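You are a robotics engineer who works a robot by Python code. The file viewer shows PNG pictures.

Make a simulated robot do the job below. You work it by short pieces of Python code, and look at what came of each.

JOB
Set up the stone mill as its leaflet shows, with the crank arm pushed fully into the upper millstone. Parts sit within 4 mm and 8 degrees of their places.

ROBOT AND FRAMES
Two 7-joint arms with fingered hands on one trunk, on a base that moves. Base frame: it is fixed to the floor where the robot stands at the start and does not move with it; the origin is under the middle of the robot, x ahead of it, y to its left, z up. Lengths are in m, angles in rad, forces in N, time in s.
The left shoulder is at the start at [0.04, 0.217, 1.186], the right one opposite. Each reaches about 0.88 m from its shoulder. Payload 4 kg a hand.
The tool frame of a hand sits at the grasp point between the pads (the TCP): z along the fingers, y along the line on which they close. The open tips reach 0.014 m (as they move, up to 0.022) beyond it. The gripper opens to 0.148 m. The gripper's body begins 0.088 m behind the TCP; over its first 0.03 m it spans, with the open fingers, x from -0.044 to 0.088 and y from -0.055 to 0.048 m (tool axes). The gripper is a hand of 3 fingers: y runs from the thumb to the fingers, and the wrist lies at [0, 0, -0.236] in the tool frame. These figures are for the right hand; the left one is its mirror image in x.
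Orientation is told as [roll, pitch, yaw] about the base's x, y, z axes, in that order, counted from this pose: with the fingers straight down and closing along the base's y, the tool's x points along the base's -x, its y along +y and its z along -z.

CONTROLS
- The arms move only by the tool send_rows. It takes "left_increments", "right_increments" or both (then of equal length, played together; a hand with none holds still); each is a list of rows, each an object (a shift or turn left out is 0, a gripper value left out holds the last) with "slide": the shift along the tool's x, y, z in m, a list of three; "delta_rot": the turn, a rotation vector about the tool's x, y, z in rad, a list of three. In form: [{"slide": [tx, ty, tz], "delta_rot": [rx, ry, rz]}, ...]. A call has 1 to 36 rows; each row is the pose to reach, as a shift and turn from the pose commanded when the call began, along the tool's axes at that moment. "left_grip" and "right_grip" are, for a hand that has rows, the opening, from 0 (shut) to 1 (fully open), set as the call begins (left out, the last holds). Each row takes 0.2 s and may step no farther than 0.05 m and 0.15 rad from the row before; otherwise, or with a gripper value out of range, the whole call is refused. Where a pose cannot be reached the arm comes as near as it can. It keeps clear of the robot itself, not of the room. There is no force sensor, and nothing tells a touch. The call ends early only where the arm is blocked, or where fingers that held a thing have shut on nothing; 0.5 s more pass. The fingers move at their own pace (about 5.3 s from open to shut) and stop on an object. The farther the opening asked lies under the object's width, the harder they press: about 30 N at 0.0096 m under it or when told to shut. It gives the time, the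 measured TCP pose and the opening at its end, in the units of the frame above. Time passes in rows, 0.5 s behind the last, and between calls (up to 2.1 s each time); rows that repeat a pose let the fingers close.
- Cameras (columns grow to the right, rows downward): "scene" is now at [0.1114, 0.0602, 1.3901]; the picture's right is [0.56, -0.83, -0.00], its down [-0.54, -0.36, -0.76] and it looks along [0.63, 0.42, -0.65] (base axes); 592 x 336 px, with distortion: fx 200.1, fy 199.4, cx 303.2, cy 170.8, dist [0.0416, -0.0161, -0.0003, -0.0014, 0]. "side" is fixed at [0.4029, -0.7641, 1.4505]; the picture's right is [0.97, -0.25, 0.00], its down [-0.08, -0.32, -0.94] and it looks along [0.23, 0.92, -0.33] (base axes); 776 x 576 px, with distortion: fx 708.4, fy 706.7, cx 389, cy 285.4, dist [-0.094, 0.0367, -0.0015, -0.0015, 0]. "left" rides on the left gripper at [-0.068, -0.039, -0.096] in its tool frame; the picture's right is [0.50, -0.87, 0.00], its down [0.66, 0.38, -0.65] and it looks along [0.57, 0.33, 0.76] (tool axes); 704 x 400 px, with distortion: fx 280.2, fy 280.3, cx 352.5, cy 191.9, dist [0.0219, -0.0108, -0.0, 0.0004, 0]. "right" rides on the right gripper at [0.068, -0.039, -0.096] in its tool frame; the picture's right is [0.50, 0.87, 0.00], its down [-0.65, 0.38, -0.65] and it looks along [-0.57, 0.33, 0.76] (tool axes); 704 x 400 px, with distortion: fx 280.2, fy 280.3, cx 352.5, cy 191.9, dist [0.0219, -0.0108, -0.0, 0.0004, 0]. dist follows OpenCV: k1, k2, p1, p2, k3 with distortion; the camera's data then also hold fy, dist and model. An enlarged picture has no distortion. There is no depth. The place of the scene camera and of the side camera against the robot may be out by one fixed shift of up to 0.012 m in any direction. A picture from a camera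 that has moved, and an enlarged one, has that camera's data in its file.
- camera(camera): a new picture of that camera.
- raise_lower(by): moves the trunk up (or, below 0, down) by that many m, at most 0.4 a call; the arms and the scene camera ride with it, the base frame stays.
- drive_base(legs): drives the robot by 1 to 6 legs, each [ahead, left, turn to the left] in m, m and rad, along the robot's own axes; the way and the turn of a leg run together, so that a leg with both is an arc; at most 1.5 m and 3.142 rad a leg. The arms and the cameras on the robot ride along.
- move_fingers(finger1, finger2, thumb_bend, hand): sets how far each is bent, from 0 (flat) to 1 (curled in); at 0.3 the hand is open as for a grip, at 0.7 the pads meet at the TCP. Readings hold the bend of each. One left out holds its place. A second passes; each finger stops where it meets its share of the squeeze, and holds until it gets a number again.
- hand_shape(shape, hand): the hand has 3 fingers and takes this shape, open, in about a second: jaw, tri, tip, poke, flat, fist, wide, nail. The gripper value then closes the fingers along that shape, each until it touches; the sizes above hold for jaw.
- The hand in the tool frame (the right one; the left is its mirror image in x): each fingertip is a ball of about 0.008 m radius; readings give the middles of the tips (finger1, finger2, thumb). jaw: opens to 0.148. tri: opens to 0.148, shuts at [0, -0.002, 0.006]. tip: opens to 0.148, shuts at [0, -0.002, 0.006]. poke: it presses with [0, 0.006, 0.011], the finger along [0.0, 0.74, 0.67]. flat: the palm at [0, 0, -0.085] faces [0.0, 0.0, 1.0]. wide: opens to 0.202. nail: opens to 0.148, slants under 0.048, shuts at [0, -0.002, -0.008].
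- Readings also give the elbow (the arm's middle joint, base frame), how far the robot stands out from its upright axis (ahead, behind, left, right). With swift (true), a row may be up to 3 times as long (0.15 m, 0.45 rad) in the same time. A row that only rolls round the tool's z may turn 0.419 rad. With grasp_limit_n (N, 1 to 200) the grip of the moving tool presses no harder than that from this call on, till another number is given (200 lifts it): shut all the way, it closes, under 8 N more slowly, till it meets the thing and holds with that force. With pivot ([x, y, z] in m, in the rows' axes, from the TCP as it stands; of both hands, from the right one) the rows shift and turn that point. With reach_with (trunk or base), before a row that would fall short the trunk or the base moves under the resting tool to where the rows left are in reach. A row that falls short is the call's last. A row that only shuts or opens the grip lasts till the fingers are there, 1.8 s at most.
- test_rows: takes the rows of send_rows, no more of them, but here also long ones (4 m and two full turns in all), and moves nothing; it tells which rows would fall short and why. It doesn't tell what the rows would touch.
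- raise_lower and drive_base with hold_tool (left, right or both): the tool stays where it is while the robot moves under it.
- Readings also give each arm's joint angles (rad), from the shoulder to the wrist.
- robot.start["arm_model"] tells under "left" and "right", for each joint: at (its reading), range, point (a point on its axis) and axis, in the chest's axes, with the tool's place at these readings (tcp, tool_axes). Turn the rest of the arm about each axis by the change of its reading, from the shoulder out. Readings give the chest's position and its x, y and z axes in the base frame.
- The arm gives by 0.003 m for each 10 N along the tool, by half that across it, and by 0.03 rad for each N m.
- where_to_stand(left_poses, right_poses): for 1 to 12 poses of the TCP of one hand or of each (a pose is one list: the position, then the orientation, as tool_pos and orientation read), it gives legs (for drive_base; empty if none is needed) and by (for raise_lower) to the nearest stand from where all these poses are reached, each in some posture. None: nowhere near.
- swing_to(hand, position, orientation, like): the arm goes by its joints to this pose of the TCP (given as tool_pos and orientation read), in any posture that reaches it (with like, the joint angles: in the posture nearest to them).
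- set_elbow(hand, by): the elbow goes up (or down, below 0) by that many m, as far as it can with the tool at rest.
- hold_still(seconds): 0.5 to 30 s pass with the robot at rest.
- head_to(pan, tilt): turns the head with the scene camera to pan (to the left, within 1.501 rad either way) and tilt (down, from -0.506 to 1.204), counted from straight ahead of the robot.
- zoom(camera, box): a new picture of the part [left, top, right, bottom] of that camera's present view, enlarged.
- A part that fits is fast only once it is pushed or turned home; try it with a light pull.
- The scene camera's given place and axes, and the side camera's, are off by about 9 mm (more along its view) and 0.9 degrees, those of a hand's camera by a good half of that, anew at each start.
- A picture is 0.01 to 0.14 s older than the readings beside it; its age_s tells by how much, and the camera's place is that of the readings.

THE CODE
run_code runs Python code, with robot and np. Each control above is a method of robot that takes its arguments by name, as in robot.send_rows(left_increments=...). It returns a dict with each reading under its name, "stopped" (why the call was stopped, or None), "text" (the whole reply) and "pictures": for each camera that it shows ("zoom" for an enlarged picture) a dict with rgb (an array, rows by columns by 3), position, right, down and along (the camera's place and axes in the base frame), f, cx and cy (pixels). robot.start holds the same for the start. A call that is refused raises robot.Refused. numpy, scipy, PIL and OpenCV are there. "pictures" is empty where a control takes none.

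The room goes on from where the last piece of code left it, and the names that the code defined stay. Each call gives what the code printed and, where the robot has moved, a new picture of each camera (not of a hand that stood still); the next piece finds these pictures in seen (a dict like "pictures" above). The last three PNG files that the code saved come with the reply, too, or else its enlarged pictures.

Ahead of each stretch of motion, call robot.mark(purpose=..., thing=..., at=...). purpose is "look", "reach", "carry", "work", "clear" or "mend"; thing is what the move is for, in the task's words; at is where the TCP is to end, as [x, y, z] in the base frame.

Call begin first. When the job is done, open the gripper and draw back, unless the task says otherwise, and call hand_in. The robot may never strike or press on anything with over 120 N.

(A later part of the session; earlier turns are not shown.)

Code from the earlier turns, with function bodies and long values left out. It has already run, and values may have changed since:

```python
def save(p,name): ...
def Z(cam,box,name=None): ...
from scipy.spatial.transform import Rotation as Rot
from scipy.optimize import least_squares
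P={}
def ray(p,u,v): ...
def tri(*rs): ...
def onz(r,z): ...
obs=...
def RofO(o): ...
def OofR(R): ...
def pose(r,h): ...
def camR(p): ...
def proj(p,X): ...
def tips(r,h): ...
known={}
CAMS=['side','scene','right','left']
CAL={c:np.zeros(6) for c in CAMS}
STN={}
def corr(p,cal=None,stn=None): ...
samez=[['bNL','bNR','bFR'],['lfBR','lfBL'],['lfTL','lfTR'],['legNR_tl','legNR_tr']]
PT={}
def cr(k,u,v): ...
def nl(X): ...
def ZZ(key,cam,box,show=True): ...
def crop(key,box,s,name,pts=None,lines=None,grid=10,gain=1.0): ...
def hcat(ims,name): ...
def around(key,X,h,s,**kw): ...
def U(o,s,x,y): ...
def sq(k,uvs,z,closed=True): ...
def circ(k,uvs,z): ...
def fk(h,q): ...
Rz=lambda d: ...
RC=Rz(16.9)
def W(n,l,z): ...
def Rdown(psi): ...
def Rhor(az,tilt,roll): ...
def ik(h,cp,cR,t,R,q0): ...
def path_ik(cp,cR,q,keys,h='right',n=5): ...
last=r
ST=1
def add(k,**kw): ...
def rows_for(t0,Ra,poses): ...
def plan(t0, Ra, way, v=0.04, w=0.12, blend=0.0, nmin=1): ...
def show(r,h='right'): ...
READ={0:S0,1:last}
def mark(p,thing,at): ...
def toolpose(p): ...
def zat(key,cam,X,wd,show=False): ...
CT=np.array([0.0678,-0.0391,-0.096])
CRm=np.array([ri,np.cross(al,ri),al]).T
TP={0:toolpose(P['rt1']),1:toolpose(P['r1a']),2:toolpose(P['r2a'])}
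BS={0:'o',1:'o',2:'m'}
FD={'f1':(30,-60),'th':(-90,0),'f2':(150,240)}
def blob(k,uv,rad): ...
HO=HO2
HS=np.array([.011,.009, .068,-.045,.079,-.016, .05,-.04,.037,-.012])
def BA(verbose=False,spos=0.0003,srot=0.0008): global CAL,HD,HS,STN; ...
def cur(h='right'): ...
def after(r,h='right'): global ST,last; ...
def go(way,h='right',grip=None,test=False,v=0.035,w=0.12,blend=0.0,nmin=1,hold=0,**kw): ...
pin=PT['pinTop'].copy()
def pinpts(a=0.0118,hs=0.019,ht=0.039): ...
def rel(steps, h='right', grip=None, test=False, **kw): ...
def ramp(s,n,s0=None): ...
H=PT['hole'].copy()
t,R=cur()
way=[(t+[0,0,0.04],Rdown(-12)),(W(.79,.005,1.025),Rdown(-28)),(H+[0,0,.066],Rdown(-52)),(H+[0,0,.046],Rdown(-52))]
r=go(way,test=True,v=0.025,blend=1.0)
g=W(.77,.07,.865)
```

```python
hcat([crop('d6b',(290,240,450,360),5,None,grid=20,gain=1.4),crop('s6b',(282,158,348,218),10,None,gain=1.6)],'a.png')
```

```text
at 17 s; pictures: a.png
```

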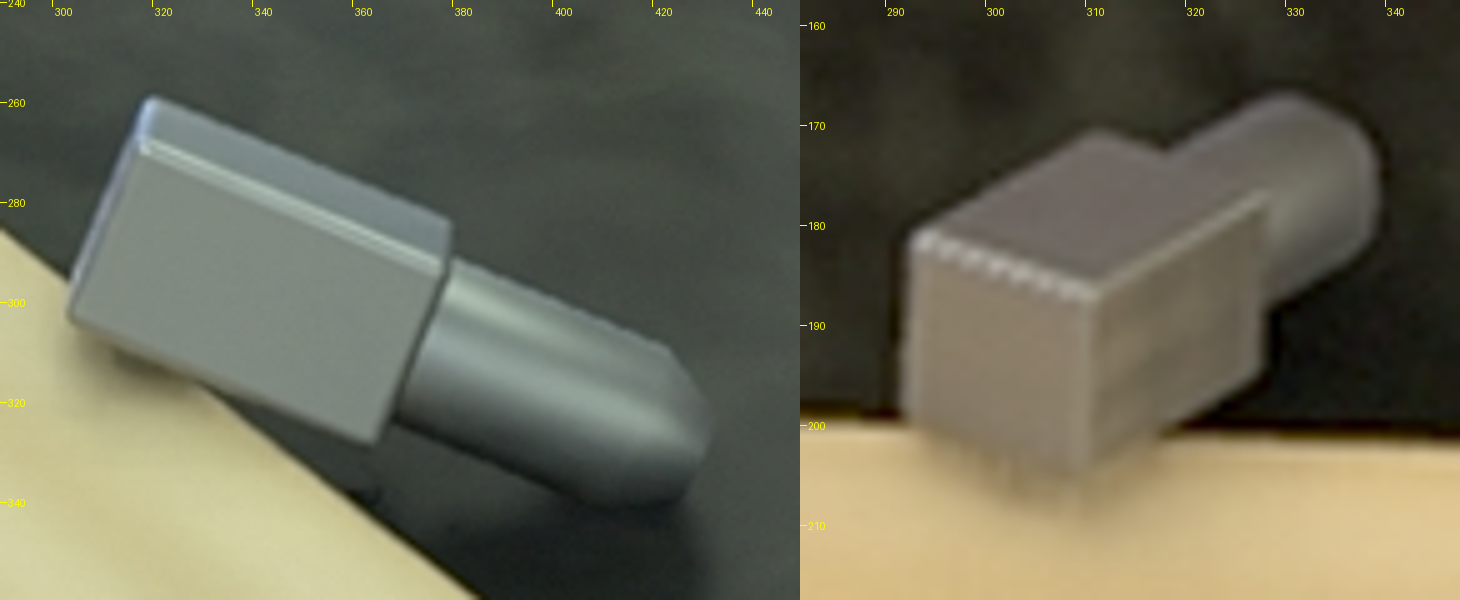

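```python
def fitpose(ob,t0,R0_,extra=None):
    def f(x):
        R=Rot.from_rotvec(x[3:6]).as_matrix()@R0_
        return np.concatenate([proj(corr(P[k]),x[:3]+R@np.array(m))[0]-uv for k,m,uv in ob])
    s=least_squares(f,np.r_[t0,0,0,0],x_scale=[.001]*3+[.02]*3); print('res',s.fun.round(1))
    return s.x[:3],Rot.from_rotvec(s.x[3:6]).as_matrix()@R0_
def fixst(k,pairs,rot=0.001,pos=0.0008):
    # fix this station's camera pose by known points; pairs: (picture, point, uv)
    key=(P[k]['cam'],P[k]['st'])
    def f(x):
        return np.concatenate([(proj(corr(P[kk],CAL,{key:x}),X)[0]-uv)/np.hypot(.6,.0001*P[kk]['f']/np.linalg.norm(X-P[kk]['position'])) for kk,X,uv in pairs]+[x[:3]/pos,x[3:]/rot])
    s=least_squares(f,np.zeros(6),x_scale=.001); STN[key]=s.x; print(key,'shift nl mm',nl(camR(P[k])@s.x[:3])*1000,'res',s.fun[:-6].round(1))
print(proj(corr(P['d6b']),PT['bFR']),proj(corr(P['s6b']),PT['bFR']),proj(corr(P['s6b']),PT['feed']),proj(corr(P['s6']),PT['hole']))
fixst('s6b',[('s6b',PT['bFR'],(459,207)),('s6b',PT['feed'],(24.5,204.5)),('s6',PT['hole'],(297.5,169))])
a=0.006;hs=0.019
# pin frame: z along the axis to the tip, x up, y = z cross x (to the right of the tip direction)
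sdU=lambda x,y:U((290,240),5,x,y); scU=lambda x,y:U((282,158),10,x-800,y)
ob=[('d6b',(a,-a,0),sdU(148,93)),('d6b',(a,a,0),sdU(138,146)),('d6b',(-a,a,0),sdU(65,321)),('d6b',(a,-a,hs),sdU(453,220)),('d6b',(a,a,hs),sdU(450,272)),('d6b',(-a,a,hs),sdU(375,447)),
('s6b',(a,-a,0),scU(910,232)),('s6b',(a,a,0),scU(1097,297)),('s6b',(-a,a,0),scU(1085,472)),('s6b',(-a,-a,0),scU(900,408)),('s6b',(a,-a,hs),scU(1095,126)),('s6b',(a,a,hs),scU(1272,190)),('s6b',(-a,a,hs),scU(1264,368))]
pt,pR=fitpose(ob,W(.745,.06,.875),Rhor(-40,15,0))
def azel(v): v=nl(v); return np.degrees([np.arctan2(v[1],v[0]),np.arcsin(v[2]/np.linalg.norm(v))]).round(1)
print(nl(pt),'axis',azel(pR[:,2]),'side',azel(pR[:,1]),'tip',nl(pt+pR[:,2]*.038))
```

```text
[[491.7694 443.5019]] [[459.7206 207.0634]] [[ 25.1766 205.7607]] [[297.4793 168.4049]]
('scene', 6) shift nl mm [-0.4074 -0.1988 -0.0119] res [ 0.2 -0.1  0.3  1.  -0.5 -0.9]
res [ 0.6 -0.4  0.9 -1.5 -0.2  1.6  0.6 -0.9  0.  -1.5 -0.7  1.6  0.3 -0.3  0.1 -0.5 -0.3  1.8 -0.1  1.6 -0.2 -0.1  0.3 -0.3 -0.5  1.2]
[0.7434 0.0699 0.8742] axis [-40.1 -19.8] side [-124.7   14.5] tip [0.7708 0.0469 0.8613]
at 17 s; pictures: none, as the robot has not moved
```

```python
Ev=lambda d:np.array([np.cos(np.radians(d)),np.sin(np.radians(d)),0])
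def body():
    S=[]
    for d in(30,150,270):
        for z in(-.098,-.115): S.append((*(Ev(d)*.043+[0,0,z]),.013))
    for d in(90,210,330): S.append((*(Ev(d)*.035+[0,0,-.1]),.013))
    for z in(-.14,-.17,-.2): S.append((0,0,z,.038))
    S.append((0,0,-.245,.052)); S.append((.073,-.042,-.105,.022))
    return np.array(S)
def fingers(rs):
    S=[]
    for d,r_ in zip((30,150,270),rs):
        if r_ is None: continue
        for rho,z,rad in((r_,.006,.0088),(min(r_+.0165,.0365+.5*r_),-.0075,.0108),(.0425+.3*r_,-.039,.012)): S.append((*(Ev(d)*rho+[0,0,z]),rad))
    return np.array(S)
def cyl(X,c,r_,z0,z1):
    d=np.c_[np.linalg.norm(X[:,:2]-c,axis=1)-r_,np.maximum(z0-X[:,2],X[:,2]-z1)]; return np.linalg.norm(np.maximum(d,0),axis=1)+np.minimum(d.max(1),0)
def box(X,lo,hi):
    d=np.maximum(np.array(lo)-X,X-np.array(hi)); return np.linalg.norm(np.maximum(d,0),axis=1)+np.minimum(d.max(1),0)
OBS={'counter':lambda X:box(X,(.495,-2,0),(1.15,.9,.857)),'board':lambda X:box(X,(.565,-.02,.85),(.746,.28,.8655)),
'basin':lambda X:cyl(X,(.941,-.013),.1,.91,.946),'lower':lambda X:cyl(X,(.941,-.013),.056,.91,.9585),'stand':lambda X:box(X,(.85,-.10,.85),(1.03,.075,.91)),
'stone':lambda X:cyl(X,(.654,.204),.06,.865,.941),'handle':lambda X:cyl(X,(.5985,.085),.013,.865,.952),'basket':lambda X:box(X,(.70,-.6,.85),(.95,-.25,.94)),'sticks':lambda X:box(X,(.76,-.5,.85),(.9,-.215,.965))}
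def clear(t,R,rs=(.02,.02,.02),pr=True):
    S=np.r_[body(),fingers(rs)]; X=(t+S[:,:3]@R.T)@RC; o={k:(round(float((f(X)-S[:,3]).min())*1000,1),int((f(X)-S[:,3]).argmin())) for k,f in OBS.items()}
    if pr: print({k:v for k,v in o.items() if v[0]<40})
    return o
def pinch_pose(pt,pR,ang,s=0.0145,up=0.001):
    x=pR[:,1]; back=np.cos(np.radians(ang))*pR[:,2]+np.sin(np.radians(ang))*pR[:,0]; z=-back; R=np.array([x,np.cross(z,x),z]).T
    return pt+pR@[up,0,s]-R@[0,0.0078,0.006],R
for ang in(65,70,75,80):
    t,R=pinch_pose(pt,pR,ang); print(ang,azel(-R[:,2]),azel(-R[:,1]),nl(t)); clear(t,R,(.02,.02,None))
cp=np.array(last['chest position']);cR=np.array(last['chest axes']).T
t,R=pinch_pose(pt,pR,72)
for az,n_ in((70,.66),(80,.64)):
    Rs=Rhor(az,20,-90); print(azel(Rs[:,1])); ts=W(n_,.005,.8805)-Rs@[0,.0078,.006]; clear(ts,Rs,(.016,.016,None))
    path_ik(cp,cR,np.array(last['right_joint angles']),[('hover',t+[0,0,.06],R),('pick',t,R),('up',t+[0,0,.06],R),('standup',ts+[0,0,.06],Rs),('stand',ts,Rs),('top',W(n_,.005,.886),Rdown(az+90)),('hole',H+[0,0,.03],Rdown(90))],n=6)
```

```text
65 [-20.9  42.8] [-49.  -43.6] [0.7621 0.0553 0.8689]
{'counter': (1.5, 17), 'board': (1.7, 14), 'basin': (-20.3, 5), 'lower': (-10.1, 10), 'stand': (-12.8, 4)}
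70 [-18.3  47.5] [-46.8 -38.9] [0.7623 0.0554 0.8697]
{'counter': (1.4, 17), 'board': (1.6, 14), 'basin': (-28.7, 5), 'lower': (3.9, 10), 'stand': (-7.8, 4)}
75 [-15.3  52.1] [-44.9 -34.2] [0.7624 0.0556 0.8705]
{'counter': (1.3, 17), 'board': (1.4, 14), 'basin': (-21.9, 5), 'lower': (16.8, 9), 'stand': (1.3, 4)}
80 [-11.6  56.6] [-43.1 -29.4] [0.7625 0.0558 0.8713]
{'counter': (1.1, 17), 'board': (1.3, 14), 'basin': (-12.8, 5), 'lower': (25.1, 5), 'stand': (10.2, 4)}
[70. 70.]
{'counter': (-7.3, 13), 'board': (6.4, 14)}
hover      [ 1.57  1.13 -1.84  1.28 -1.55  2.04  0.77] 0.0 0.0 [ 0.7  -0.16  1.18]
pick       [ 1.39  1.09 -1.76  1.21 -1.54  1.94  0.74] 0.0 0.0 [ 0.7  -0.15  1.14]
up         [ 1.49  1.13 -1.71  1.28 -1.63  2.09  0.76] 0.0 0.0 [ 0.7  -0.17  1.17]
standup    [ 1.61  2.14 -2.29  2.28 -0.18  0.33  0.96] 0.0 0.0 [ 0.42 -0.39  1.16]
stand      [ 1.57  1.95 -2.54  2.15  0.59  0.48  0.03] 0.0002 0.0002 [ 0.48 -0.37  1.16]
top        [ 1.42  1.31 -2.54  2.48  2.83  1.37  0.78] 0.1793 0.1793 [ 0.66 -0.24  1.14]
hole       [ 1.12  0.94 -0.46  1.1   2.81  2.83 -0.75] 0.0 0.2379 [ 0.71 -0.12  1.11]
[80. 70.]
{'counter': (-7.3, 13), 'board': (6.4, 14)}
hover      [ 1.57  1.13 -1.84  1.28 -1.55  2.04  0.77] 0.0 0.0 [ 0.7  -0.16  1.18]
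pick       [ 1.39  1.09 -1.76  1.21 -1.54  1.94  0.74] 0.0 0.0 [ 0.7  -0.15  1.14]
up         [ 1.49  1.13 -1.71  1.28 -1.63  2.09  0.76] 0.0 0.0 [ 0.7  -0.17  1.17]
standup    [ 1.46  2.06 -2.21  2.21 -0.15  0.55  0.77] 0.0 0.0 [ 0.45 -0.38  1.18]
stand      [ 1.55  1.93 -2.49  2.08  0.16  0.59  0.34] 0.0 0.0 [ 0.49 -0.37  1.16]
top        [ 1.39  1.32 -2.54  2.48  2.83  1.33  0.63] 0.1771 0.1771 [ 0.66 -0.24  1.14]
hole       [ 1.12  0.94 -0.46  1.1   2.81  2.83 -0.75] 0.0 0.258 [ 0.71 -0.12  1.11]
at 17 s; pictures: none, as the robot has not moved
```

```python
RV=Rz(120); PIN=RV@np.array([0,0.008,0.006])
def pinch_pose(pt,pR,ang,s=0.0145,up=0.001):
    x=-pR[:,1]; z=-(np.cos(np.radians(ang))*pR[:,2]+np.sin(np.radians(ang))*pR[:,0]); R=np.array([x,np.cross(z,x),z]).T@RV.T
    return pt+pR@[up,0,s]-R@PIN,R
pR2=pR@Rz(4); print(azel(pR2[:,1]))
for ang in(70,75,80,85):
    t,R=pinch_pose(pt,pR2,ang); print(ang,azel(-R[:,2]),azel(R@Ev(30)),nl(t)); clear(t,R,(None,.0215,.0215))
t,R=pinch_pose(pt,pR2,80)
fR=Rhor(-55,10,0); ft=W(.705,.055,.876)-fR@[.001,0,.0145]
t2,R2=pinch_pose(ft,fR,80); t3,R3=pinch_pose(ft,fR,45); clear(t3,R3,(None,.016,.016))
iR=Rhor(0,-90,0); it=H-[0,0,.005]; t4,R4=pinch_pose(it,iR,45); print(azel(-R4[:,2])); clear(t4,R4,(None,.016,.016))
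path_ik(cp,cR,np.array(last['right_joint angles']),[('hover',t+[0,0,.06],R),('pick',t,R),('flat',t2,R2),('pivot',t3,R3),('up',W(.8,0,1.0),Rdown(10)),('ins',t4,R4)],n=6)
```

```text
[-126.2   10.8]
70 [-23.7  48.7] [134.9  39.3] [0.7535 0.0638 0.8798]
{'counter': (-0.8, 14), 'board': (-2.4, 17), 'basin': (-6.9, 3), 'lower': (21.8, 10), 'stand': (10.1, 2)}
75 [-21.3  53.5] [136.4  34.4] [0.7528 0.0643 0.8795]
{'counter': (-0.7, 14), 'board': (-2.2, 17), 'basin': (2.4, 3), 'lower': (34.3, 9), 'stand': (17.3, 2)}
80 [-18.3  58.2] [137.7  29.6] [0.7521 0.0647 0.8792]
{'counter': (-0.5, 14), 'board': (-2.0, 17), 'basin': (10.2, 7), 'stand': (24.4, 2)}
85 [-14.4  62.8] [138.8  24.7] [0.7515 0.0651 0.8789]
{'counter': (-0.2, 14), 'board': (-1.8, 17), 'basin': (17.5, 7), 'stand': (28.2, 16)}
{'counter': (9.2, 15), 'board': (0.7, 15), 'basin': (31.2, 3)}
[180.  45.]
{'basin': (13.1, 14), 'lower': (0.6, 14)}
hover      [ 1.61  1.19 -1.78  1.51 -1.63  1.91  2.05] 0.0 0.0 [ 0.69 -0.19  1.19]
pick       [ 1.4   1.17 -1.67  1.46 -1.64  1.8   2.04] 0.0 0.0 [ 0.69 -0.18  1.15]
flat       [ 1.17  1.42 -1.4   2.04 -1.84  1.41  2.81] 0.0 0.0 [ 0.64 -0.26  1.16]
pivot      [ 0.79  1.45 -1.23  1.63 -1.01  1.34  2.  ] 0.0 0.0 [ 0.63 -0.27  1.14]
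up         [ 1.4   1.35 -1.2   1.84 -2.35  2.23  1.76] 0.0 0.0 [ 0.66 -0.24  1.18]
ins        [ 1.78  1.43 -1.98  1.99 -2.83  1.41  2.12] 0.0006 0.0006 [ 0.65 -0.26  1.19]
at 17 s; pictures: none, as the robot has not moved
```

```python
pR2=pR@Rz(1.5)
tP,RP=pinch_pose(pt,pR2,80,up=0.002)
way=[(W(.80,.04,1.0),Rot.from_rotvec(0.7*Rot.from_matrix(RP@cur()[1].T).as_rotvec()).as_matrix()@cur()[1]),(tP+[0,0,.06],RP),(tP+[0,0,.022],RP)]
r=go(way,test=True,v=0.025,blend=1.0)
if 'every row is in reach' in r['text']:
    mark('mend','pivot pin',tP); go(way,v=0.025,blend=1.0,grip=0.18,grasp_limit_n=7)
    after(robot.move_fingers(finger1=1.0,hand='right'))
    g=pt+pR[:,2]*.015
    zat('r8','right',g+[0,0,.01],200,1);zat('d8','side',g+[0,0,.03],129,1);zat('s8','scene',g,98,1)
```

```text
12 rows: every row is in reach
right fingertips at the last pose, as now bent (base frame): [[0.69, 0.284, 0.9], [0.7, 0.286, 0.893], [0.696, 0.273, 0.896]]
12 rows
t 20.0 stopped None | nl [0.7504 0.0642 0.9025] rpy [ 3.5  32.6  -7.62] w 0.0245 bend [0.63, 0.63, 0.64] 
 q [1.621, 1.15, -1.927, 1.47, -1.546, 1.803, 2.023] elbow [ 0.6991 -0.1704  1.1871] chest [0.1542, 0.1745, 1.1856] 
 tips [[0.0178, 0.0112, 0.0061], [-0.0186, 0.0107, 0.0055], [-0.0006, -0.0214, 0.0055]]
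 ST 7 cam-derived [0.7515 0.0655 0.9027] [ 3.52 32.7  -7.47]
["right joints allow a turn about the tool's z of: [0.873, -4.887]"]
t 21.4 stopped None | nl [0.7504 0.0644 0.9027] rpy [ 3.5  32.6  -7.62] w 0.0082 bend [0.74, 0.63, 0.64] 
 q [1.623, 1.152, -1.927, 1.47, -1.548, 1.803, 2.025] elbow [ 0.6991 -0.1704  1.1871] chest [0.1542, 0.1745, 1.1856] 
 tips [[0.0017, 0.0014, -0.0008], [-0.0186, 0.0107, 0.0055], [-0.0006, -0.0214, 0.0055]]
 ST 8 cam-derived [0.7516 0.0658 0.9029] [ 3.52 32.66 -7.5 ]
at 21 s; pictures: scene, right, side, r8.png, d8.png, s8.png
```

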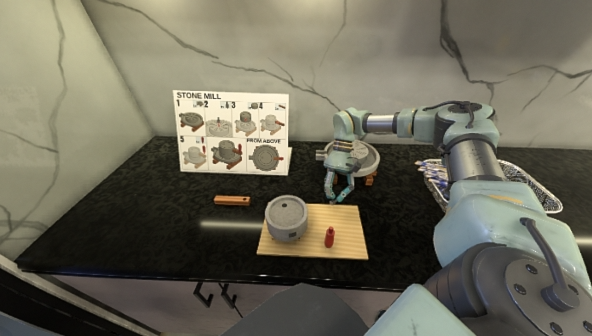

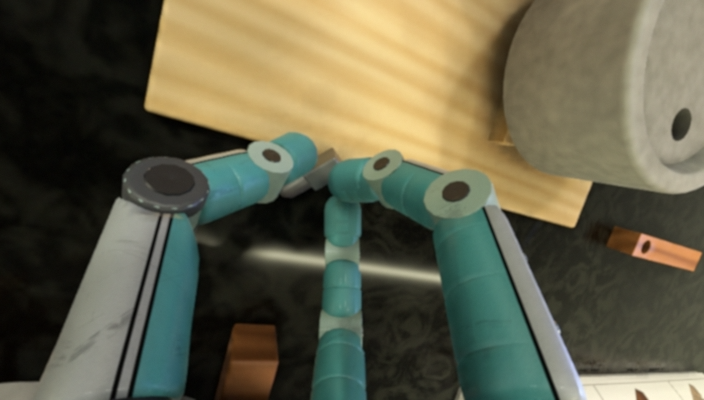

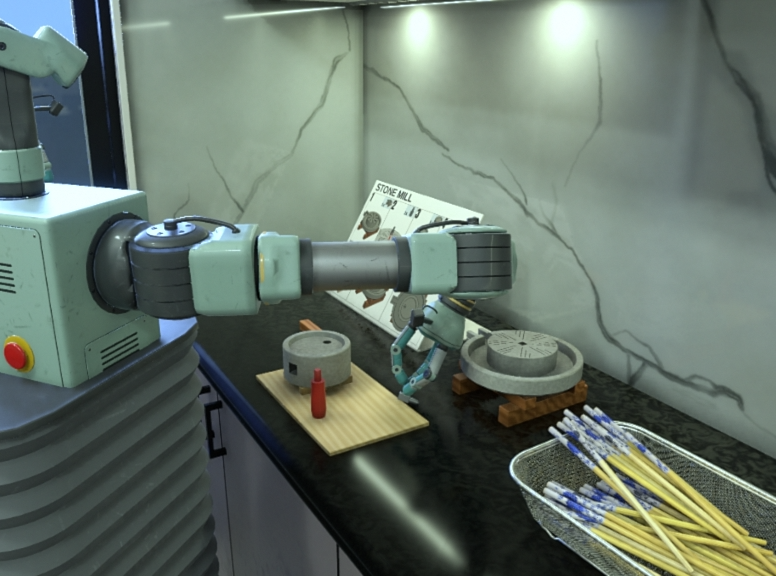

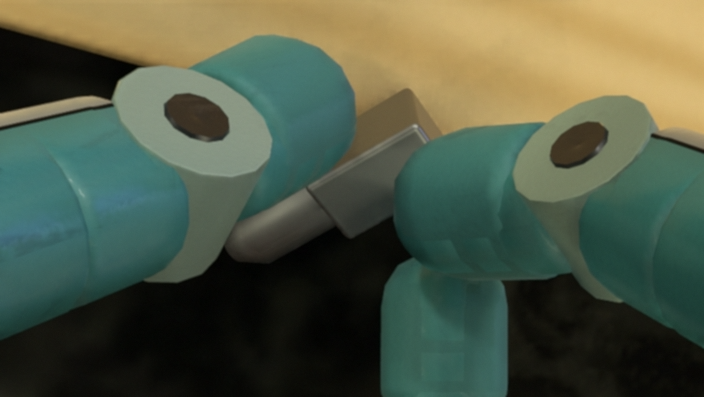

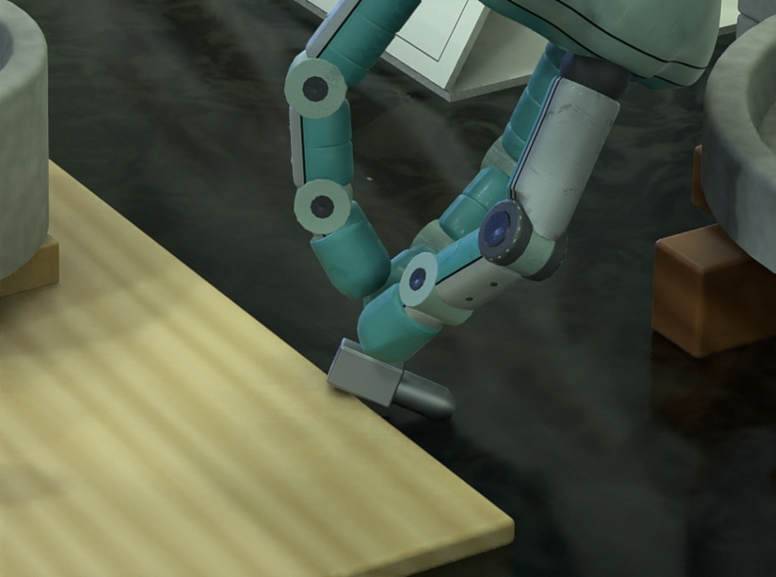

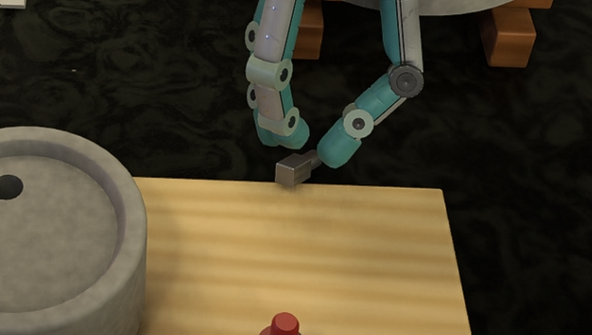

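```python
after(robot.move_fingers(finger1=1.0,hand='right'))
zat('d9','side',g+[0,0,.03],129,1)
```

```text
t 22.9 stopped None | nl [0.7504 0.0644 0.9027] rpy [ 3.5  32.6  -7.62] w 0.0145 bend [0.85, 0.63, 0.64] 
 q [1.623, 1.15, -1.927, 1.47, -1.548, 1.803, 2.025] elbow [ 0.6991 -0.1704  1.1871] chest [0.1542, 0.1745, 1.1856] 
 tips [[-0.0147, -0.0082, -0.016], [-0.0186, 0.0107, 0.0055], [-0.0006, -0.0214, 0.0055]]
 ST 9 cam-derived [0.7516 0.0657 0.9028] [ 3.52 32.66 -7.5 ]
at 23 s; pictures: scene, right, side, d9.png
```

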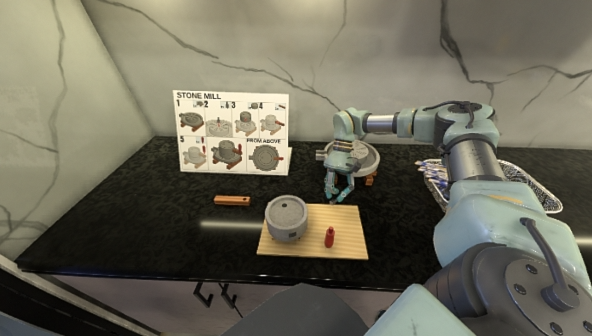

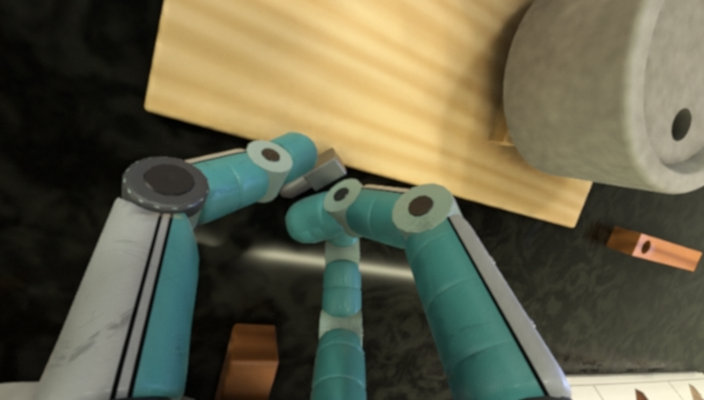

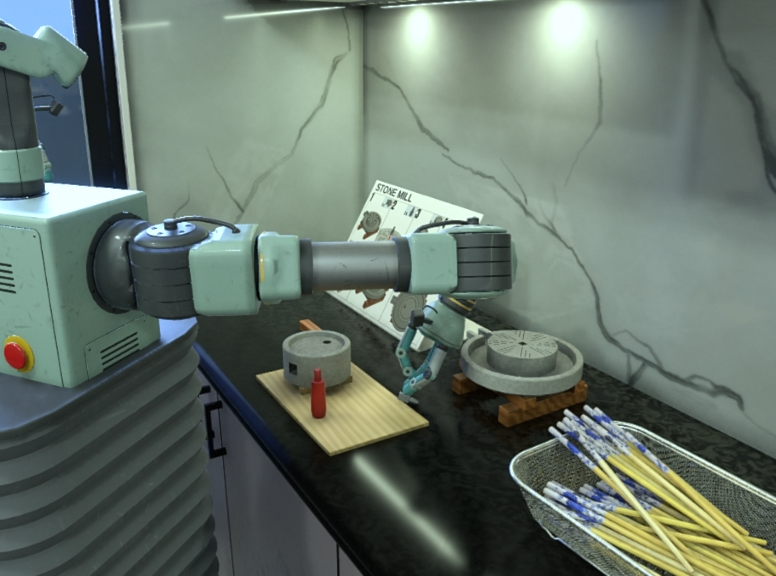

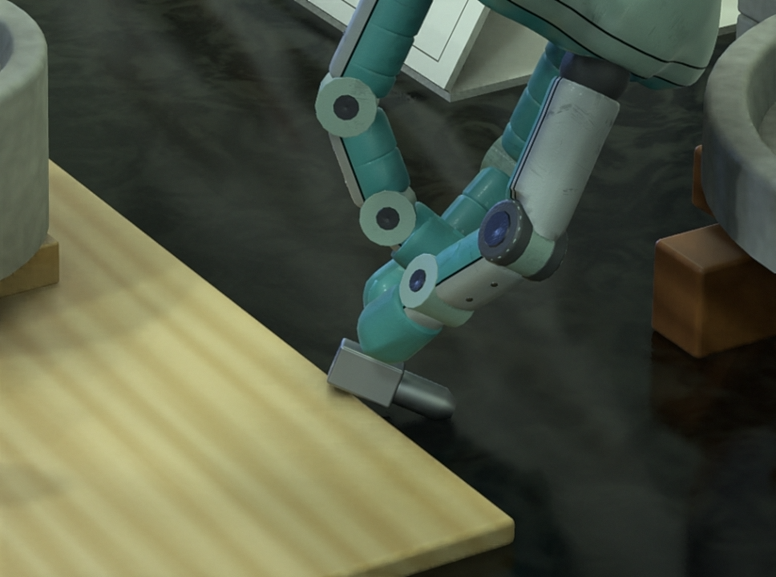

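```python
zat('r9','right',g,120,0); zat('r9b','right',PT['bFR'],120,0); zat('r9c','right',PT['feed'],120,0); zat('r9d','right',PT['armhole'],120,0)
def pinlines(t,R,a=0.00575,hs=0.0185):
    c=[(a,a),(-a,a),(-a,-a),(a,-a),(a,a)]
    L_=[[t+R@np.array([x,y,z]) for x,y in c] for z in(0,hs)]+[[t+R@np.array([x,y,z]) for z in(0,hs)] for x,y in c[:4]]
    L_.append([t+R@(Ev(d)*.0024+[0,0,.038]) for d in range(0,361,30)]); return L_
hcat([crop('r9',(130,40,530,360),2,None,grid=20,lines=pinlines(pt,pR)),around('r9b',PT['bFR'],50,3,grid=20,pts=[PT['bFR']]),around('r9d',PT['armhole'],70,2,grid=20,pts=[PT['armhole']])],'a.png')
```

```text
r9b origin 300 148 scale 3
r9d origin 278 127 scale 2
at 23 s; pictures: a.png
```

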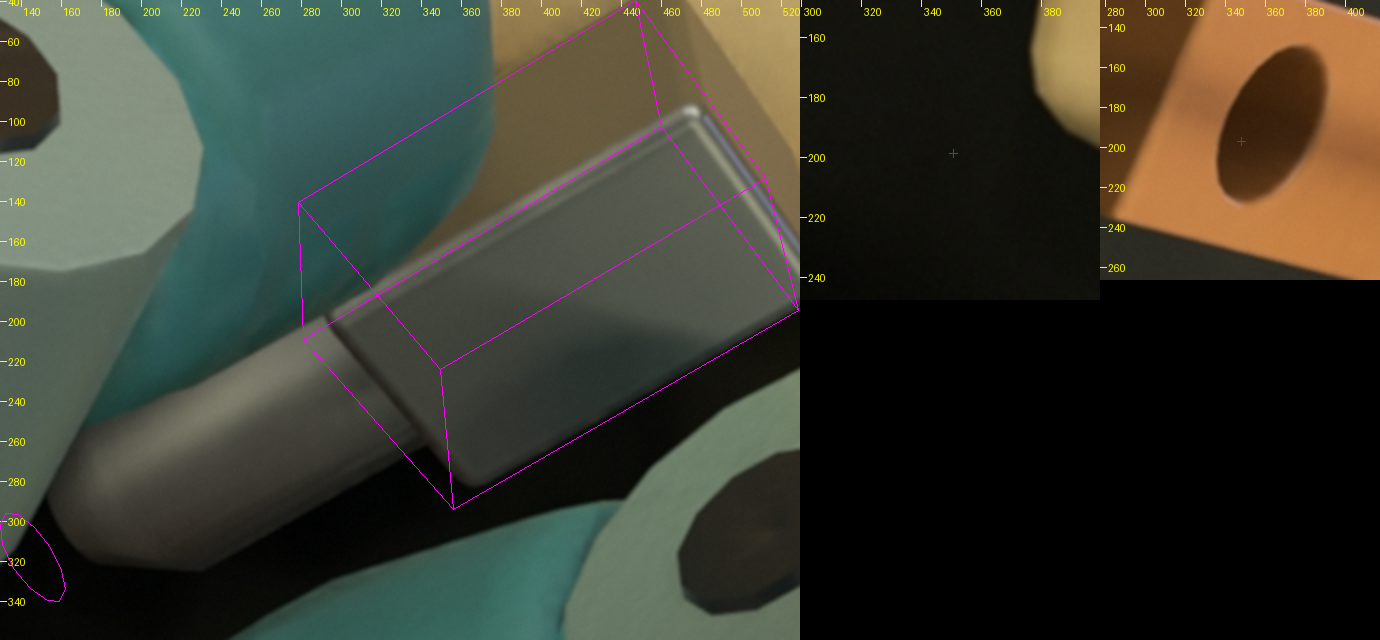

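```python
import inspect
def tpc(st,stn=None):
    stn=STN if stn is None else stn
    t,R=TP[st]; s=stn.get(('right',st),np.zeros(6)); Rc=R@CRm; pc=t+R@CT+Rc@s[:3]; R2=Rc@Rot.from_rotvec(s[3:]).as_matrix()@CRm.T
    return pc-R2@CT,R2
def BA(verbose=False,spos=0.0008,srot=0.0012):
    global CAL,STN,HS,HD
    names=[n for n in obs if len(obs[n])>1 or n in known]
    sts=sorted({(P[k]['cam'],P[k]['st']) for n in names for k in obs[n] if P[k]['cam']!='side'})
    hk=sorted({(BS[P[k]['st']],f,j) for k,f,j,_ in HO})
    X0=[known[n][0] if n in known else tri(*[ray(corr(P[c]),*uv) for c,uv in obs[n].items()])[0] for n in names]
    x0=np.concatenate([CAL[c] for c in CAMS]+[HS,np.zeros(2*len(hk))]+[STN.get(s,np.zeros(6)) for s in sts]+X0); o1=34+2*len(hk)
    bypic={}
    for i,n in enumerate(names):
        for k,uv in obs[n].items(): bypic.setdefault(k,[]).append((i,uv))
    def un(x):
        return {c:x[6*i:6*i+6] for i,c in enumerate(CAMS)},x[24:34],{s:x[34+2*i:36+2*i] for i,s in enumerate(hk)},{s:x[o1+6*i:o1+6+6*i] for i,s in enumerate(sts)},x[o1+6*len(sts):].reshape(-1,3)
    soft=np.array([0.0006 if n[0]=='b' else 0.00012 for n in names])
    def res(x,rep=False):
        cal,hs,hd,stn,X=un(x); out=[]; cc={k:corr(P[k],cal,stn) for k in set(bypic)|{h[0] for h in HO}}; tp={s:tpc(s,stn) for s in BS}
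        for k,l in bypic.items():
            ii=[i for i,_ in l]; Y=X[ii]; e=proj(cc[k],Y)-np.array([uv for _,uv in l])
            sg=np.hypot(0.7,soft[ii]*P[k]['f']/np.linalg.norm(Y-P[k]['position'],axis=1))[:,None]
            if rep:
                for (i,_),ee,s_ in zip(l,e,sg):
                    if np.linalg.norm(ee)>2.5*s_: print('  big',k,names[i],ee.round(1))
            out.append((e/sg).ravel())
        for k,f,j,uv in HO:
            st=P[k]['st'];t,R=tp[st]; o=2+(0 if BS[st]=='o' else 4)+(2 if j=='D' else 0); d=hd[(BS[st],f,j)]
            Y=t+R@((hs[o]+d[0])*Ev(FD[f][0])+hs[int(j=='D')]*Ev(FD[f][1])+[0,0,hs[o+1]+d[1]]); e=proj(cc[k],Y)[0]-uv
            sg=np.hypot(0.6,0.00015*P[k]['f']/np.linalg.norm(Y-P[k]['position']))
            if rep and np.linalg.norm(e)>2.5*sg: print('  hand',k,f,j,e.round(1))
            out.append(e/sg)
        for s in hk: out.append(hd[s]/(0.03 if s[0] not in 'om' else 0.002 if s[2]=='D' else 0.001))
        for c in CAMS:
            s=1 if c in('side','scene') else 0.55
            out.append(cal[c]/(s*np.array([.007,.007,.01,.01,.01,.01])))
        for s in sts: out.append(stn[s]/np.array([spos]*3+[srot]*3))
        for i,n in enumerate(names):
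            if n in known: out.append((X[i]-known[n][0])/known[n][1])
        for g_ in samez:
            z=np.array([X[names.index(n),2] for n in g_ if n in names]); out.append((z-z.mean())/0.0004)
        return np.concatenate(out)
    s=least_squares(res,x0,loss='soft_l1',f_scale=2,x_scale=0.001,max_nfev=15)
    CAL,HS,HD,stn_,X=un(s.x); STN.update(stn_); res(s.x,True)
    C=np.linalg.inv(s.jac.T@s.jac); sc,_,_,_,sX=un(np.sqrt(np.diag(C)))
    for i,n in enumerate(names):
        PT[n]=X[i]
        if verbose or n in('feed','hole','armhole'): print(n,nl(X[i]),sX[i])
    for c in CAMS[:3]: print(c,CAL[c],sc[c])
    print('cost',s.cost)
BS.update({3:'a',8:'b',9:'c'})
HO+=[('r3','f1','D',(661,77)),('d3','f1','D',(250,265.5)),('s3','f1','D',(270.5,207.5)),('r3','th','D',(74,132)),('d3','th','D',(391,304)),('s3','th','D',(355.5,179.5)),('d3','f1','P',(201.5,159.5)),('s3','f1','P',(264.5,183)),
('r8','th','D',(197.5,116.5)),('d8','th','D',(417,279)),('s8','th','D',(359,124)),('r8','f1','D',(579,144)),('d8','f1','D',(321.5,206.5)),('s8','f1','D',(293,122)),('d8','f1','P',(315,89)),('s8','f1','P',(283.5,72.5))]
add('r8',pA=(419,122),pB=(305,185),pC=(349,239),pD=(408,87)); add('r9',pA=U((130,40),2,694,101),pB=U((130,40),2,324,316),pC=U((130,40),2,470,492))
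add('d6b',pA=sdU(138,146),pB=sdU(450,272),pC=sdU(453,220),pD=sdU(65,321)); add('s6b',pA=scU(1097,297),pB=scU(1272,190),pC=scU(1095,126),pD=scU(1085,472),feed=(24.5,204.5),bFR=(459,207)); add('s6',hole=(297.5,169))
add('s8',bFR=(442,189),pA=(294,168.5),pD=(293,186.5),hTop=(284.5,322))
add('r9d',armhole=U((278,127),2,172,125)); add('r9b',bFR=(374,186))
b=blob('r9c',proj(corr(P['r9c']),PT['feed'])[0],150); print(b,proj(corr(P['r9c']),PT['feed'])); add('r9c',feed=tuple(b))
import time;t_=time.time();BA();print(time.time()-t_)
for st in(0,1,2,3,8,9): print(st,nl(tpc(st)[0]),nl(tpc(st)[0]-TP[st][0])*1000,nl(tpc(st)[0]-pose(READ[st],'right')[0])*1000)
print([nl(PT[n]) for n in('pA','pB','pC','pD')],np.linalg.norm(PT['pA']-PT['pB']),np.linalg.norm(PT['pC']-PT['pB']),np.linalg.norm(PT['pA']-PT['pD']))
```

```text
[566.2381 190.8236] [[555.7566 198.8452]]
  big r9c feed [-9.4  1.2]
  big r9d armhole [-6.6 -0.6]
  big sd3 rf2 [-3.2  0.4]
  big sd3 rth [-2.  -0.7]
  hand r2a f1 D [-11.9   8. ]
  hand d2 f1 D [ 6.  -0.9]
  hand s2a f1 D [ 3.6 -4.2]
  hand s2a th D [-0.9  1.5]
  hand r8 f1 D [ 50.5 -19.1]
  hand d8 f1 D [-12.7 -12.1]
  hand s8 f1 D [-4.2 -0.9]
  hand d8 f1 P [-13.2 -14.8]
  hand s8 f1 P [-2.6  0.3]
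feed [0.6797 0.214  0.9328] [0.0006 0.0007 0.0009]
armhole [0.7433 0.3579 0.8788] [0.0008 0.001  0.001 ]
hole [ 0.9404 -0.0128  0.9586] [0.0008 0.0009 0.0011]
side [-0.0014  0.0031  0.0068  0.0013  0.0021 -0.0093] [0.002  0.0014 0.0018 0.0012 0.0018 0.0015]
scene [-0.0054  0.0029 -0.0087 -0.0169  0.0031 -0.0029] [0.001  0.001  0.0011 0.0018 0.0018 0.0017]
right [ 0.0048 -0.0002  0.0032  0.0076  0.0035 -0.0032] [0.0003 0.0006 0.0008 0.0017 0.0015 0.0016]
cost 398.568288903793
7.2010626792907715
0 [ 0.378  -0.072   1.1561] [-0.31    0.5495  0.0959] [ 1.3714 -0.4073  1.0943]
1 [0.4695 0.3873 1.1566] [-0.2092  0.2356 -0.1513] [ 0.541  -1.724   1.2022]
2 [0.7363 0.0119 0.9597] [-0.5098  0.2457  0.2   ] [ 1.2316 -0.0934 -0.0605]
3 [0.7318 0.0137 0.9027] [ 0.3819  1.1351 -0.0762] [ 0.1899 -0.4453 -0.0868]
8 [0.7527 0.0648 0.9023] [ 1.0661 -0.9596 -0.6056] [ 2.2482  0.3651 -0.4398]
9 [0.7523 0.065  0.9031] [ 0.696  -0.7047  0.2977] [1.8669 0.6101 0.3586]
[array([0.7419, 0.0652, 0.8812]), array([0.7554, 0.0535, 0.8747]), array([0.762 , 0.0626, 0.872 ]), array([0.7375, 0.0651, 0.8712])] 0.0190694525330456 0.011535821428050425 0.01094229432739152
at 23 s; pictures: none, as the robot has not moved
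```

```python
import scipy.optimize as so
def least_squares(f,x0,**kw):
    if kw.get('loss')=='soft_l1':
        x0=so.least_squares(f,x0,x_scale=kw['x_scale'],max_nfev=15).x
    return so.least_squares(f,x0,**kw)
BA(); print(HS)
for st in(0,1,2,3,8,9): print(st,nl(tpc(st)[0]),nl(tpc(st)[0]-TP[st][0])*1000,nl(tpc(st)[0]-pose(READ[st],'right')[0])*1000,STN[('right',st)][3:])
print([nl(PT[n]) for n in('pA','pB','pC','pD')],np.linalg.norm(PT['pA']-PT['pB']),np.linalg.norm(PT['pC']-PT['pB']),np.linalg.norm(PT['pA']-PT['pD']))
crop('r9c',(0,0,704,397),1,'a.png',grid=50,pts=[PT['feed']])
```

```text
hand s8 f1 P [0.6 1.6]
feed [0.6796 0.2137 0.9334] [0.0006 0.0006 0.0008]
armhole [0.7432 0.3577 0.8793] [0.0008 0.0009 0.0009]
hole [ 0.9396 -0.0135  0.9592] [0.0008 0.0008 0.0011]
side [-0.002   0.0027  0.0073  0.0011  0.0027 -0.0087] [0.0019 0.0014 0.0018 0.0012 0.0018 0.0015]
scene [-0.0058  0.0023 -0.0092 -0.0176  0.0043 -0.0028] [0.001  0.001  0.0011 0.0018 0.0017 0.0016]
right [ 0.0046  0.0002  0.0026  0.0081  0.0028 -0.0022] [0.0002 0.0006 0.0007 0.0017 0.0015 0.0015]
cost 51.394882989931176
[ 0.0089  0.0083  0.0666 -0.0468  0.0781 -0.0148  0.0519 -0.0395  0.036  -0.0103]
0 [ 0.3781 -0.0719  1.156 ] [-0.1943  0.6313 -0.0373] [ 1.487  -0.3255  0.961 ] [-0.      0.0001 -0.0003]
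1 [0.4693 0.3874 1.1565] [-0.3706  0.33   -0.2197] [ 0.3797 -1.6296  1.1339] [ 0.0003  0.0006 -0.0002]
2 [0.7361 0.0116 0.9596] [-0.6706 -0.0891  0.1093] [ 1.0708 -0.4282 -0.1511] [0.0001 0.0007 0.0001]
3 [0.7315 0.0135 0.9027] [ 0.0857  0.9459 -0.058 ] [-0.1062 -0.6345 -0.0686] [-0.0001  0.0001  0.0001]
8 [0.752  0.0649 0.9024] [ 0.3508 -0.8596 -0.4227] [ 1.5328  0.4651 -0.2568] [-0.0002 -0.0005 -0.0003]
9 [0.7518 0.0649 0.9028] [ 0.167  -0.8326  0.0291] [1.3378 0.4822 0.0899] [ 0.0001 -0.0007  0.0004]
[array([0.7416, 0.0649, 0.8816]), array([0.7551, 0.053 , 0.8752]), array([0.7617, 0.0621, 0.8725]), array([0.7371, 0.0648, 0.8716])] 0.019060845693105476 0.011525364406014465 0.01091635828430125
at 23 s; pictures: a.png
```

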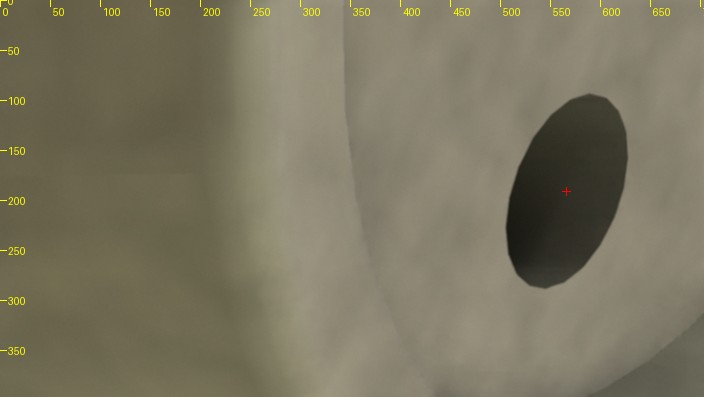

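```python
a=0.00572;hs=0.019
MP={'pA':(a,a,0),'pB':(a,a,hs),'pC':(a,-a,hs),'pD':(-a,a,0)}
ob2=[(k,tuple(np.sign(m[0:2])*a)+(m[2],),uv) for k,m,uv in ob]+[(k,MP[n],obs[n][k]) for n in MP for k in('r8',) if k in obs[n]]
pt,pR=fitpose(ob2,pt,pR); print(nl(pt),azel(pR[:,2]),azel(pR[:,1]))
def relto(t,R,frm):
    return np.r_[nl(t-frm[0])*1000,np.degrees(nl(Rot.from_matrix(R@frm[1].T).as_rotvec()))]
tP,RP=pinch_pose(pt,pR,80,s=0.014,up=0.002); clear(tP,RP,(None,.0215,.0215))
d=relto(tP,RP,tpc(9)); print(d)
half=np.r_[d[:2],d[2]*.35,d[3:]]
rel([half]+ramp(d,3,half))
k=ST; zat(f'r{k}','right',g,200,1);zat(f'd{k}','side',g+[0,0,.03],129,1);zat(f's{k}','scene',g,98,1)
```

```text
res [ 0.4  0.5 -0.5 -0.7 -0.3  0.7  0.7 -0.2 -1.  -1.  -0.5  0.3  0.9 -0.2 -0.5 -0.1 -1.   1.   0.3  0.6  1.1 -0.1  0.5 -0.2 -0.5  0.3 -1.4  0.   0.6  1.2 -0.5
  0.1  0.9 -0.6]
[0.7426 0.0695 0.875 ] [-41.4 -18.7] [-126.6   14. ]
{'counter': (0.7, 14), 'board': (1.2, 17), 'basin': (11.0, 7), 'stand': (24.1, 2)}
[ -0.377   -0.0591 -21.5891  -1.4274  -0.2872  -1.2965]
t 24.6 stopped None | nl [0.75   0.0647 0.8835] rpy [  1.49  31.91 -10.25] w 0.0242 bend [0.91, 0.63, 0.36] 
 q [1.609, 1.131, -1.97, 1.457, -1.524, 1.74, 2.07] elbow [ 0.7011 -0.1641  1.1825] chest [0.1534, 0.1739, 1.1853] 
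 tips [[-0.02, -0.0104, -0.0269], [-0.0187, 0.0105, 0.0061], [-0.0006, -0.0214, 0.0055]]
 ST 10 cam-derived [0.7515 0.065  0.8834] [  1.53  32.04 -10.15]
["right joints allow a turn about the tool's z of: [0.873, -5.061]"]
at 25 s; pictures: scene, right, side, r10.png, d10.png, s10.png
```

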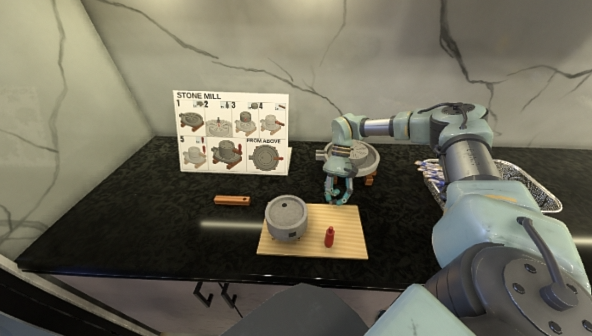

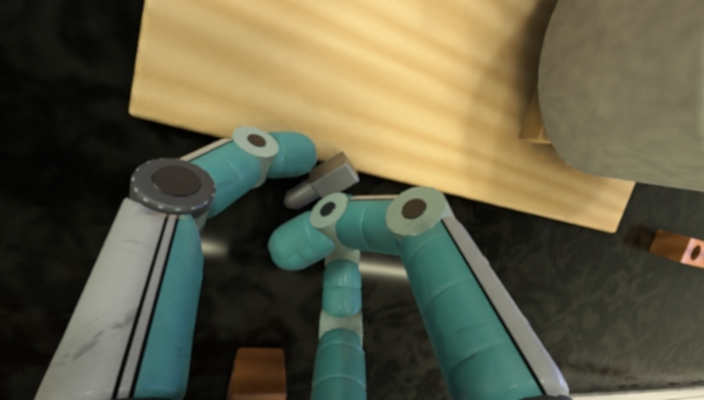

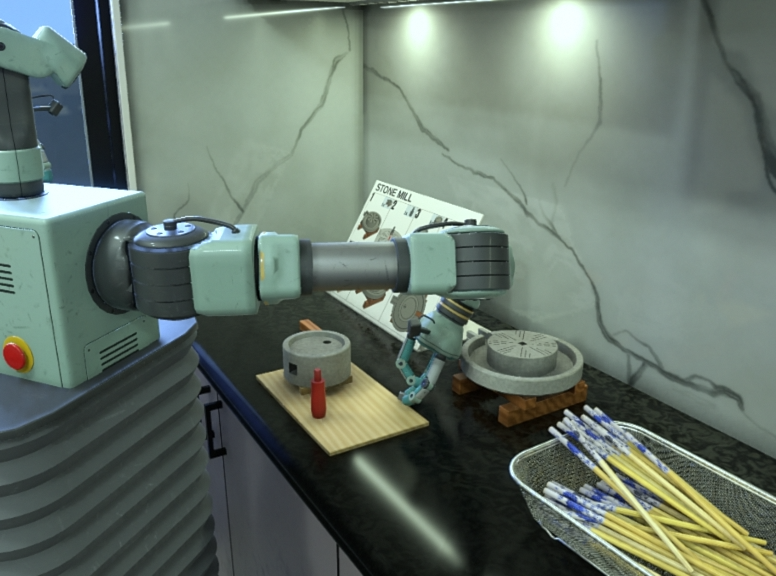

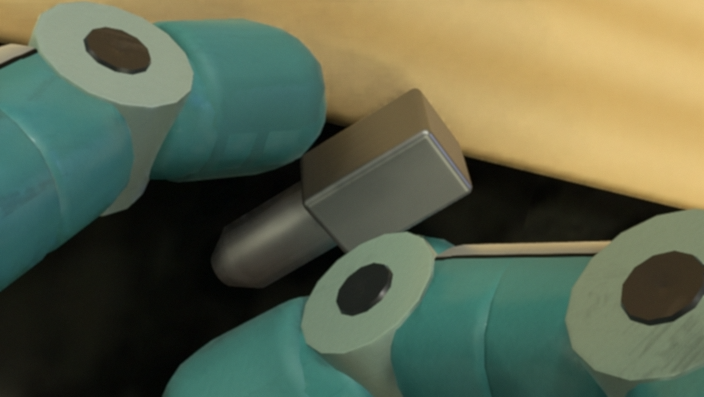

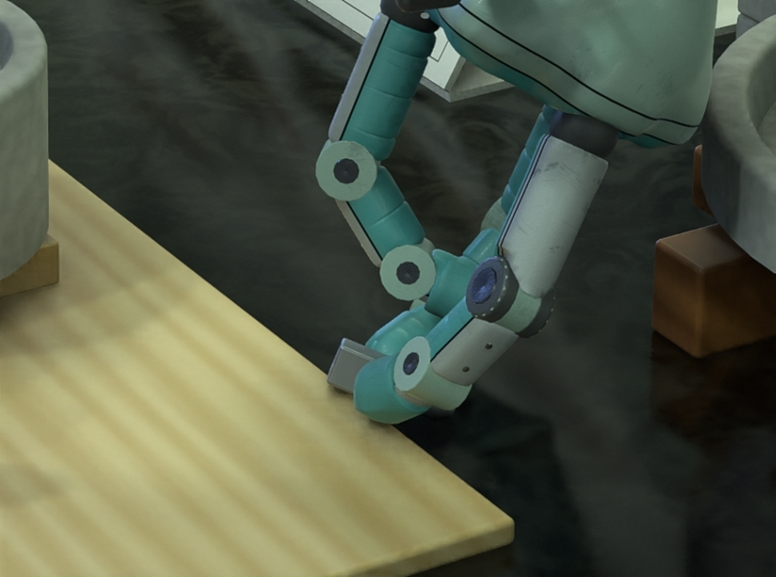

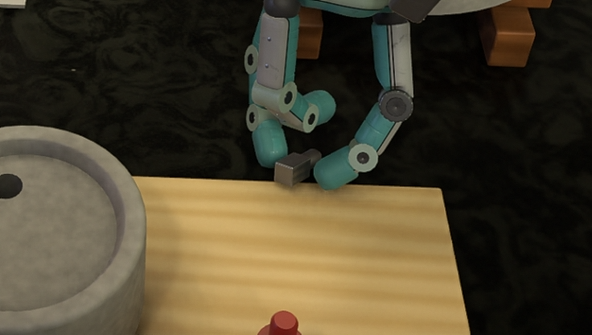

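```python
def ba_pt(*a):
    X,e=tri(*[cr(k,*uv) for k,uv in a]); return X
fixst('r10',[('r10',PT['pA'],(427,127)),('r10',PT['pB'],(302,206)),('r10',PT['pD'],(416,87))])
fixst('s10',[('s10',PT['pA'],(293,167.5)),('s10',PT['hTop'],(283.5,321)),('s10',PT['bFR'],(441,188))])
t,R=tpc(10); print(nl(t))
for nm,f,aa in (('thD','th',[('r10',(117.5,50)),('d10',(410,362)),('s10',(363,158))]),('f1D','f1',[('r10',(364,289)),('d10',(407,273)),('s10',(310.5,118.5))]),('f1P','f1',[('r10',(663,287)),('d10',(346,170)),('s10',(288,97))]),('thP','th',[('d10',(484,286)),('s10',(397,104))])):
    X,e=tri(*[cr(k,*uv) for k,uv in aa]); x=R.T@(X-t); print(nm,e,'rho',x@Ev(FD[f][0]),'lat',x@Ev(FD[f][1]),'z',x[2],nl(X))
T=t+np.array(last['right_fingertips'])@R.T
for X in T: print(nl(X),pR.T@(X-pt)*1000)
def circ3(k,X,r_):
    c=corr(P[k]); return [X+r_*(np.cos(a_)*c['right']+np.sin(a_)*c['down']) for a_ in np.linspace(0,6.283,30)]
hcat([crop('r10',(0,0,520,397),1,None,grid=0,lines=[circ3('r10',X,.008) for X in T]),crop('d10',(310,290,490,440),3,None,grid=0,lines=[circ3('d10',X,.008) for X in T],gain=1.4),crop('s10',(235,100,385,205),4,None,grid=0,lines=[circ3('s10',X,.008) for X in T],gain=1.5)],'a.png')
print(last['text'])
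```

```text
('right', 10) shift nl mm [-0.2647 -0.1583 -0.6135] res [ 0.6  1.7 -0.4 -1.9 -0.3  0.1]
('scene', 10) shift nl mm [ 0.2777 -0.3379 -0.1373] res [-0.6  1.4  0.5 -1.2  0.1  0. ]
[0.7513 0.0649 0.8827]
thD [0.0, 0.0001, 0.0002] rho 0.0379113508777383 lat 0.008859882087974143 z -0.008220926349334521 [0.7409 0.028  0.8936]
f1D [0.0003, 0.0, 0.0003] rho 0.0006036695185023753 lat 0.008211382588311247 z -0.02292947393950998 [0.758  0.0561 0.9045]
f1P [0.0004, 0.0002, 0.0003] rho 0.03053209051600289 lat 0.009257177107487361 z -0.03914412732709595 [0.747  0.0719 0.9326]
thP [0.0008, 0.0008] rho 0.0501536009745588 lat 0.009509820673419928 z -0.04063860147211439 [0.7548 0.0122 0.9211]
[0.7799 0.0484 0.8947] [33.3035 -0.3964 33.3552]
[0.7657 0.0731 0.8679] [  2.7443 -17.9115  16.4183]
[0.7448 0.0444 0.8773] [ 3.3418 18.7655 16.5552]
time: 24.6
left_tool_pos: [0.0414, 0.682, 1.217]
left_orientation: [-0.003, 0.002, 0.963]
left_width: 0.1479
left_shape: jaw
left_bend: [0.3, 0.3, 0.3]
left_fingertips: [[-0.071, 0.0406, 0.0062], [0.0706, 0.0415, 0.0054], [0.0001, -0.0824, 0.0058]]
left_joint angles: [-0.19, 2.18, 0.583, 1.841, -1.611, 2.094, -1.728]
left_elbow: [-0.2029, 0.5504, 1.4005]
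right_tool_pos: [0.6988, 0.2799, 0.8835]
right_orientation: [0.026, 0.557, 0.116]
right_width: 0.0242
right_shape: fingers
right_bend: [0.91, 0.63, 0.36]
right_fingertips: [[-0.02, -0.0104, -0.0269], [-0.0187, 0.0105, 0.0061], [-0.0006, -0.0214, 0.0055]]
right_joint angles: [1.609, 1.131, -1.97, 1.457, -1.524, 1.74, 2.07]
right_elbow: [0.7185, 0.0468, 1.1825]
right joints allow a turn about the tool's z of: [0.873, -5.061]
trunk travel left (down, up): [-0.357, 0.148]
robot x, y, heading: [0.1484, 0.1699, 0.963]
stands out: [0.54, 0.276, 0.587, 0.604]
chest position: [0.1534, 0.1739, 1.1853]
chest axes: [[0.5729, 0.8196, -0.0024], [-0.8196, 0.5729, 0.0], [0.0014, 0.002, 1.0]]
head pan, tilt: [-0.62, 0.7]
at 25 s; pictures: a.png
```

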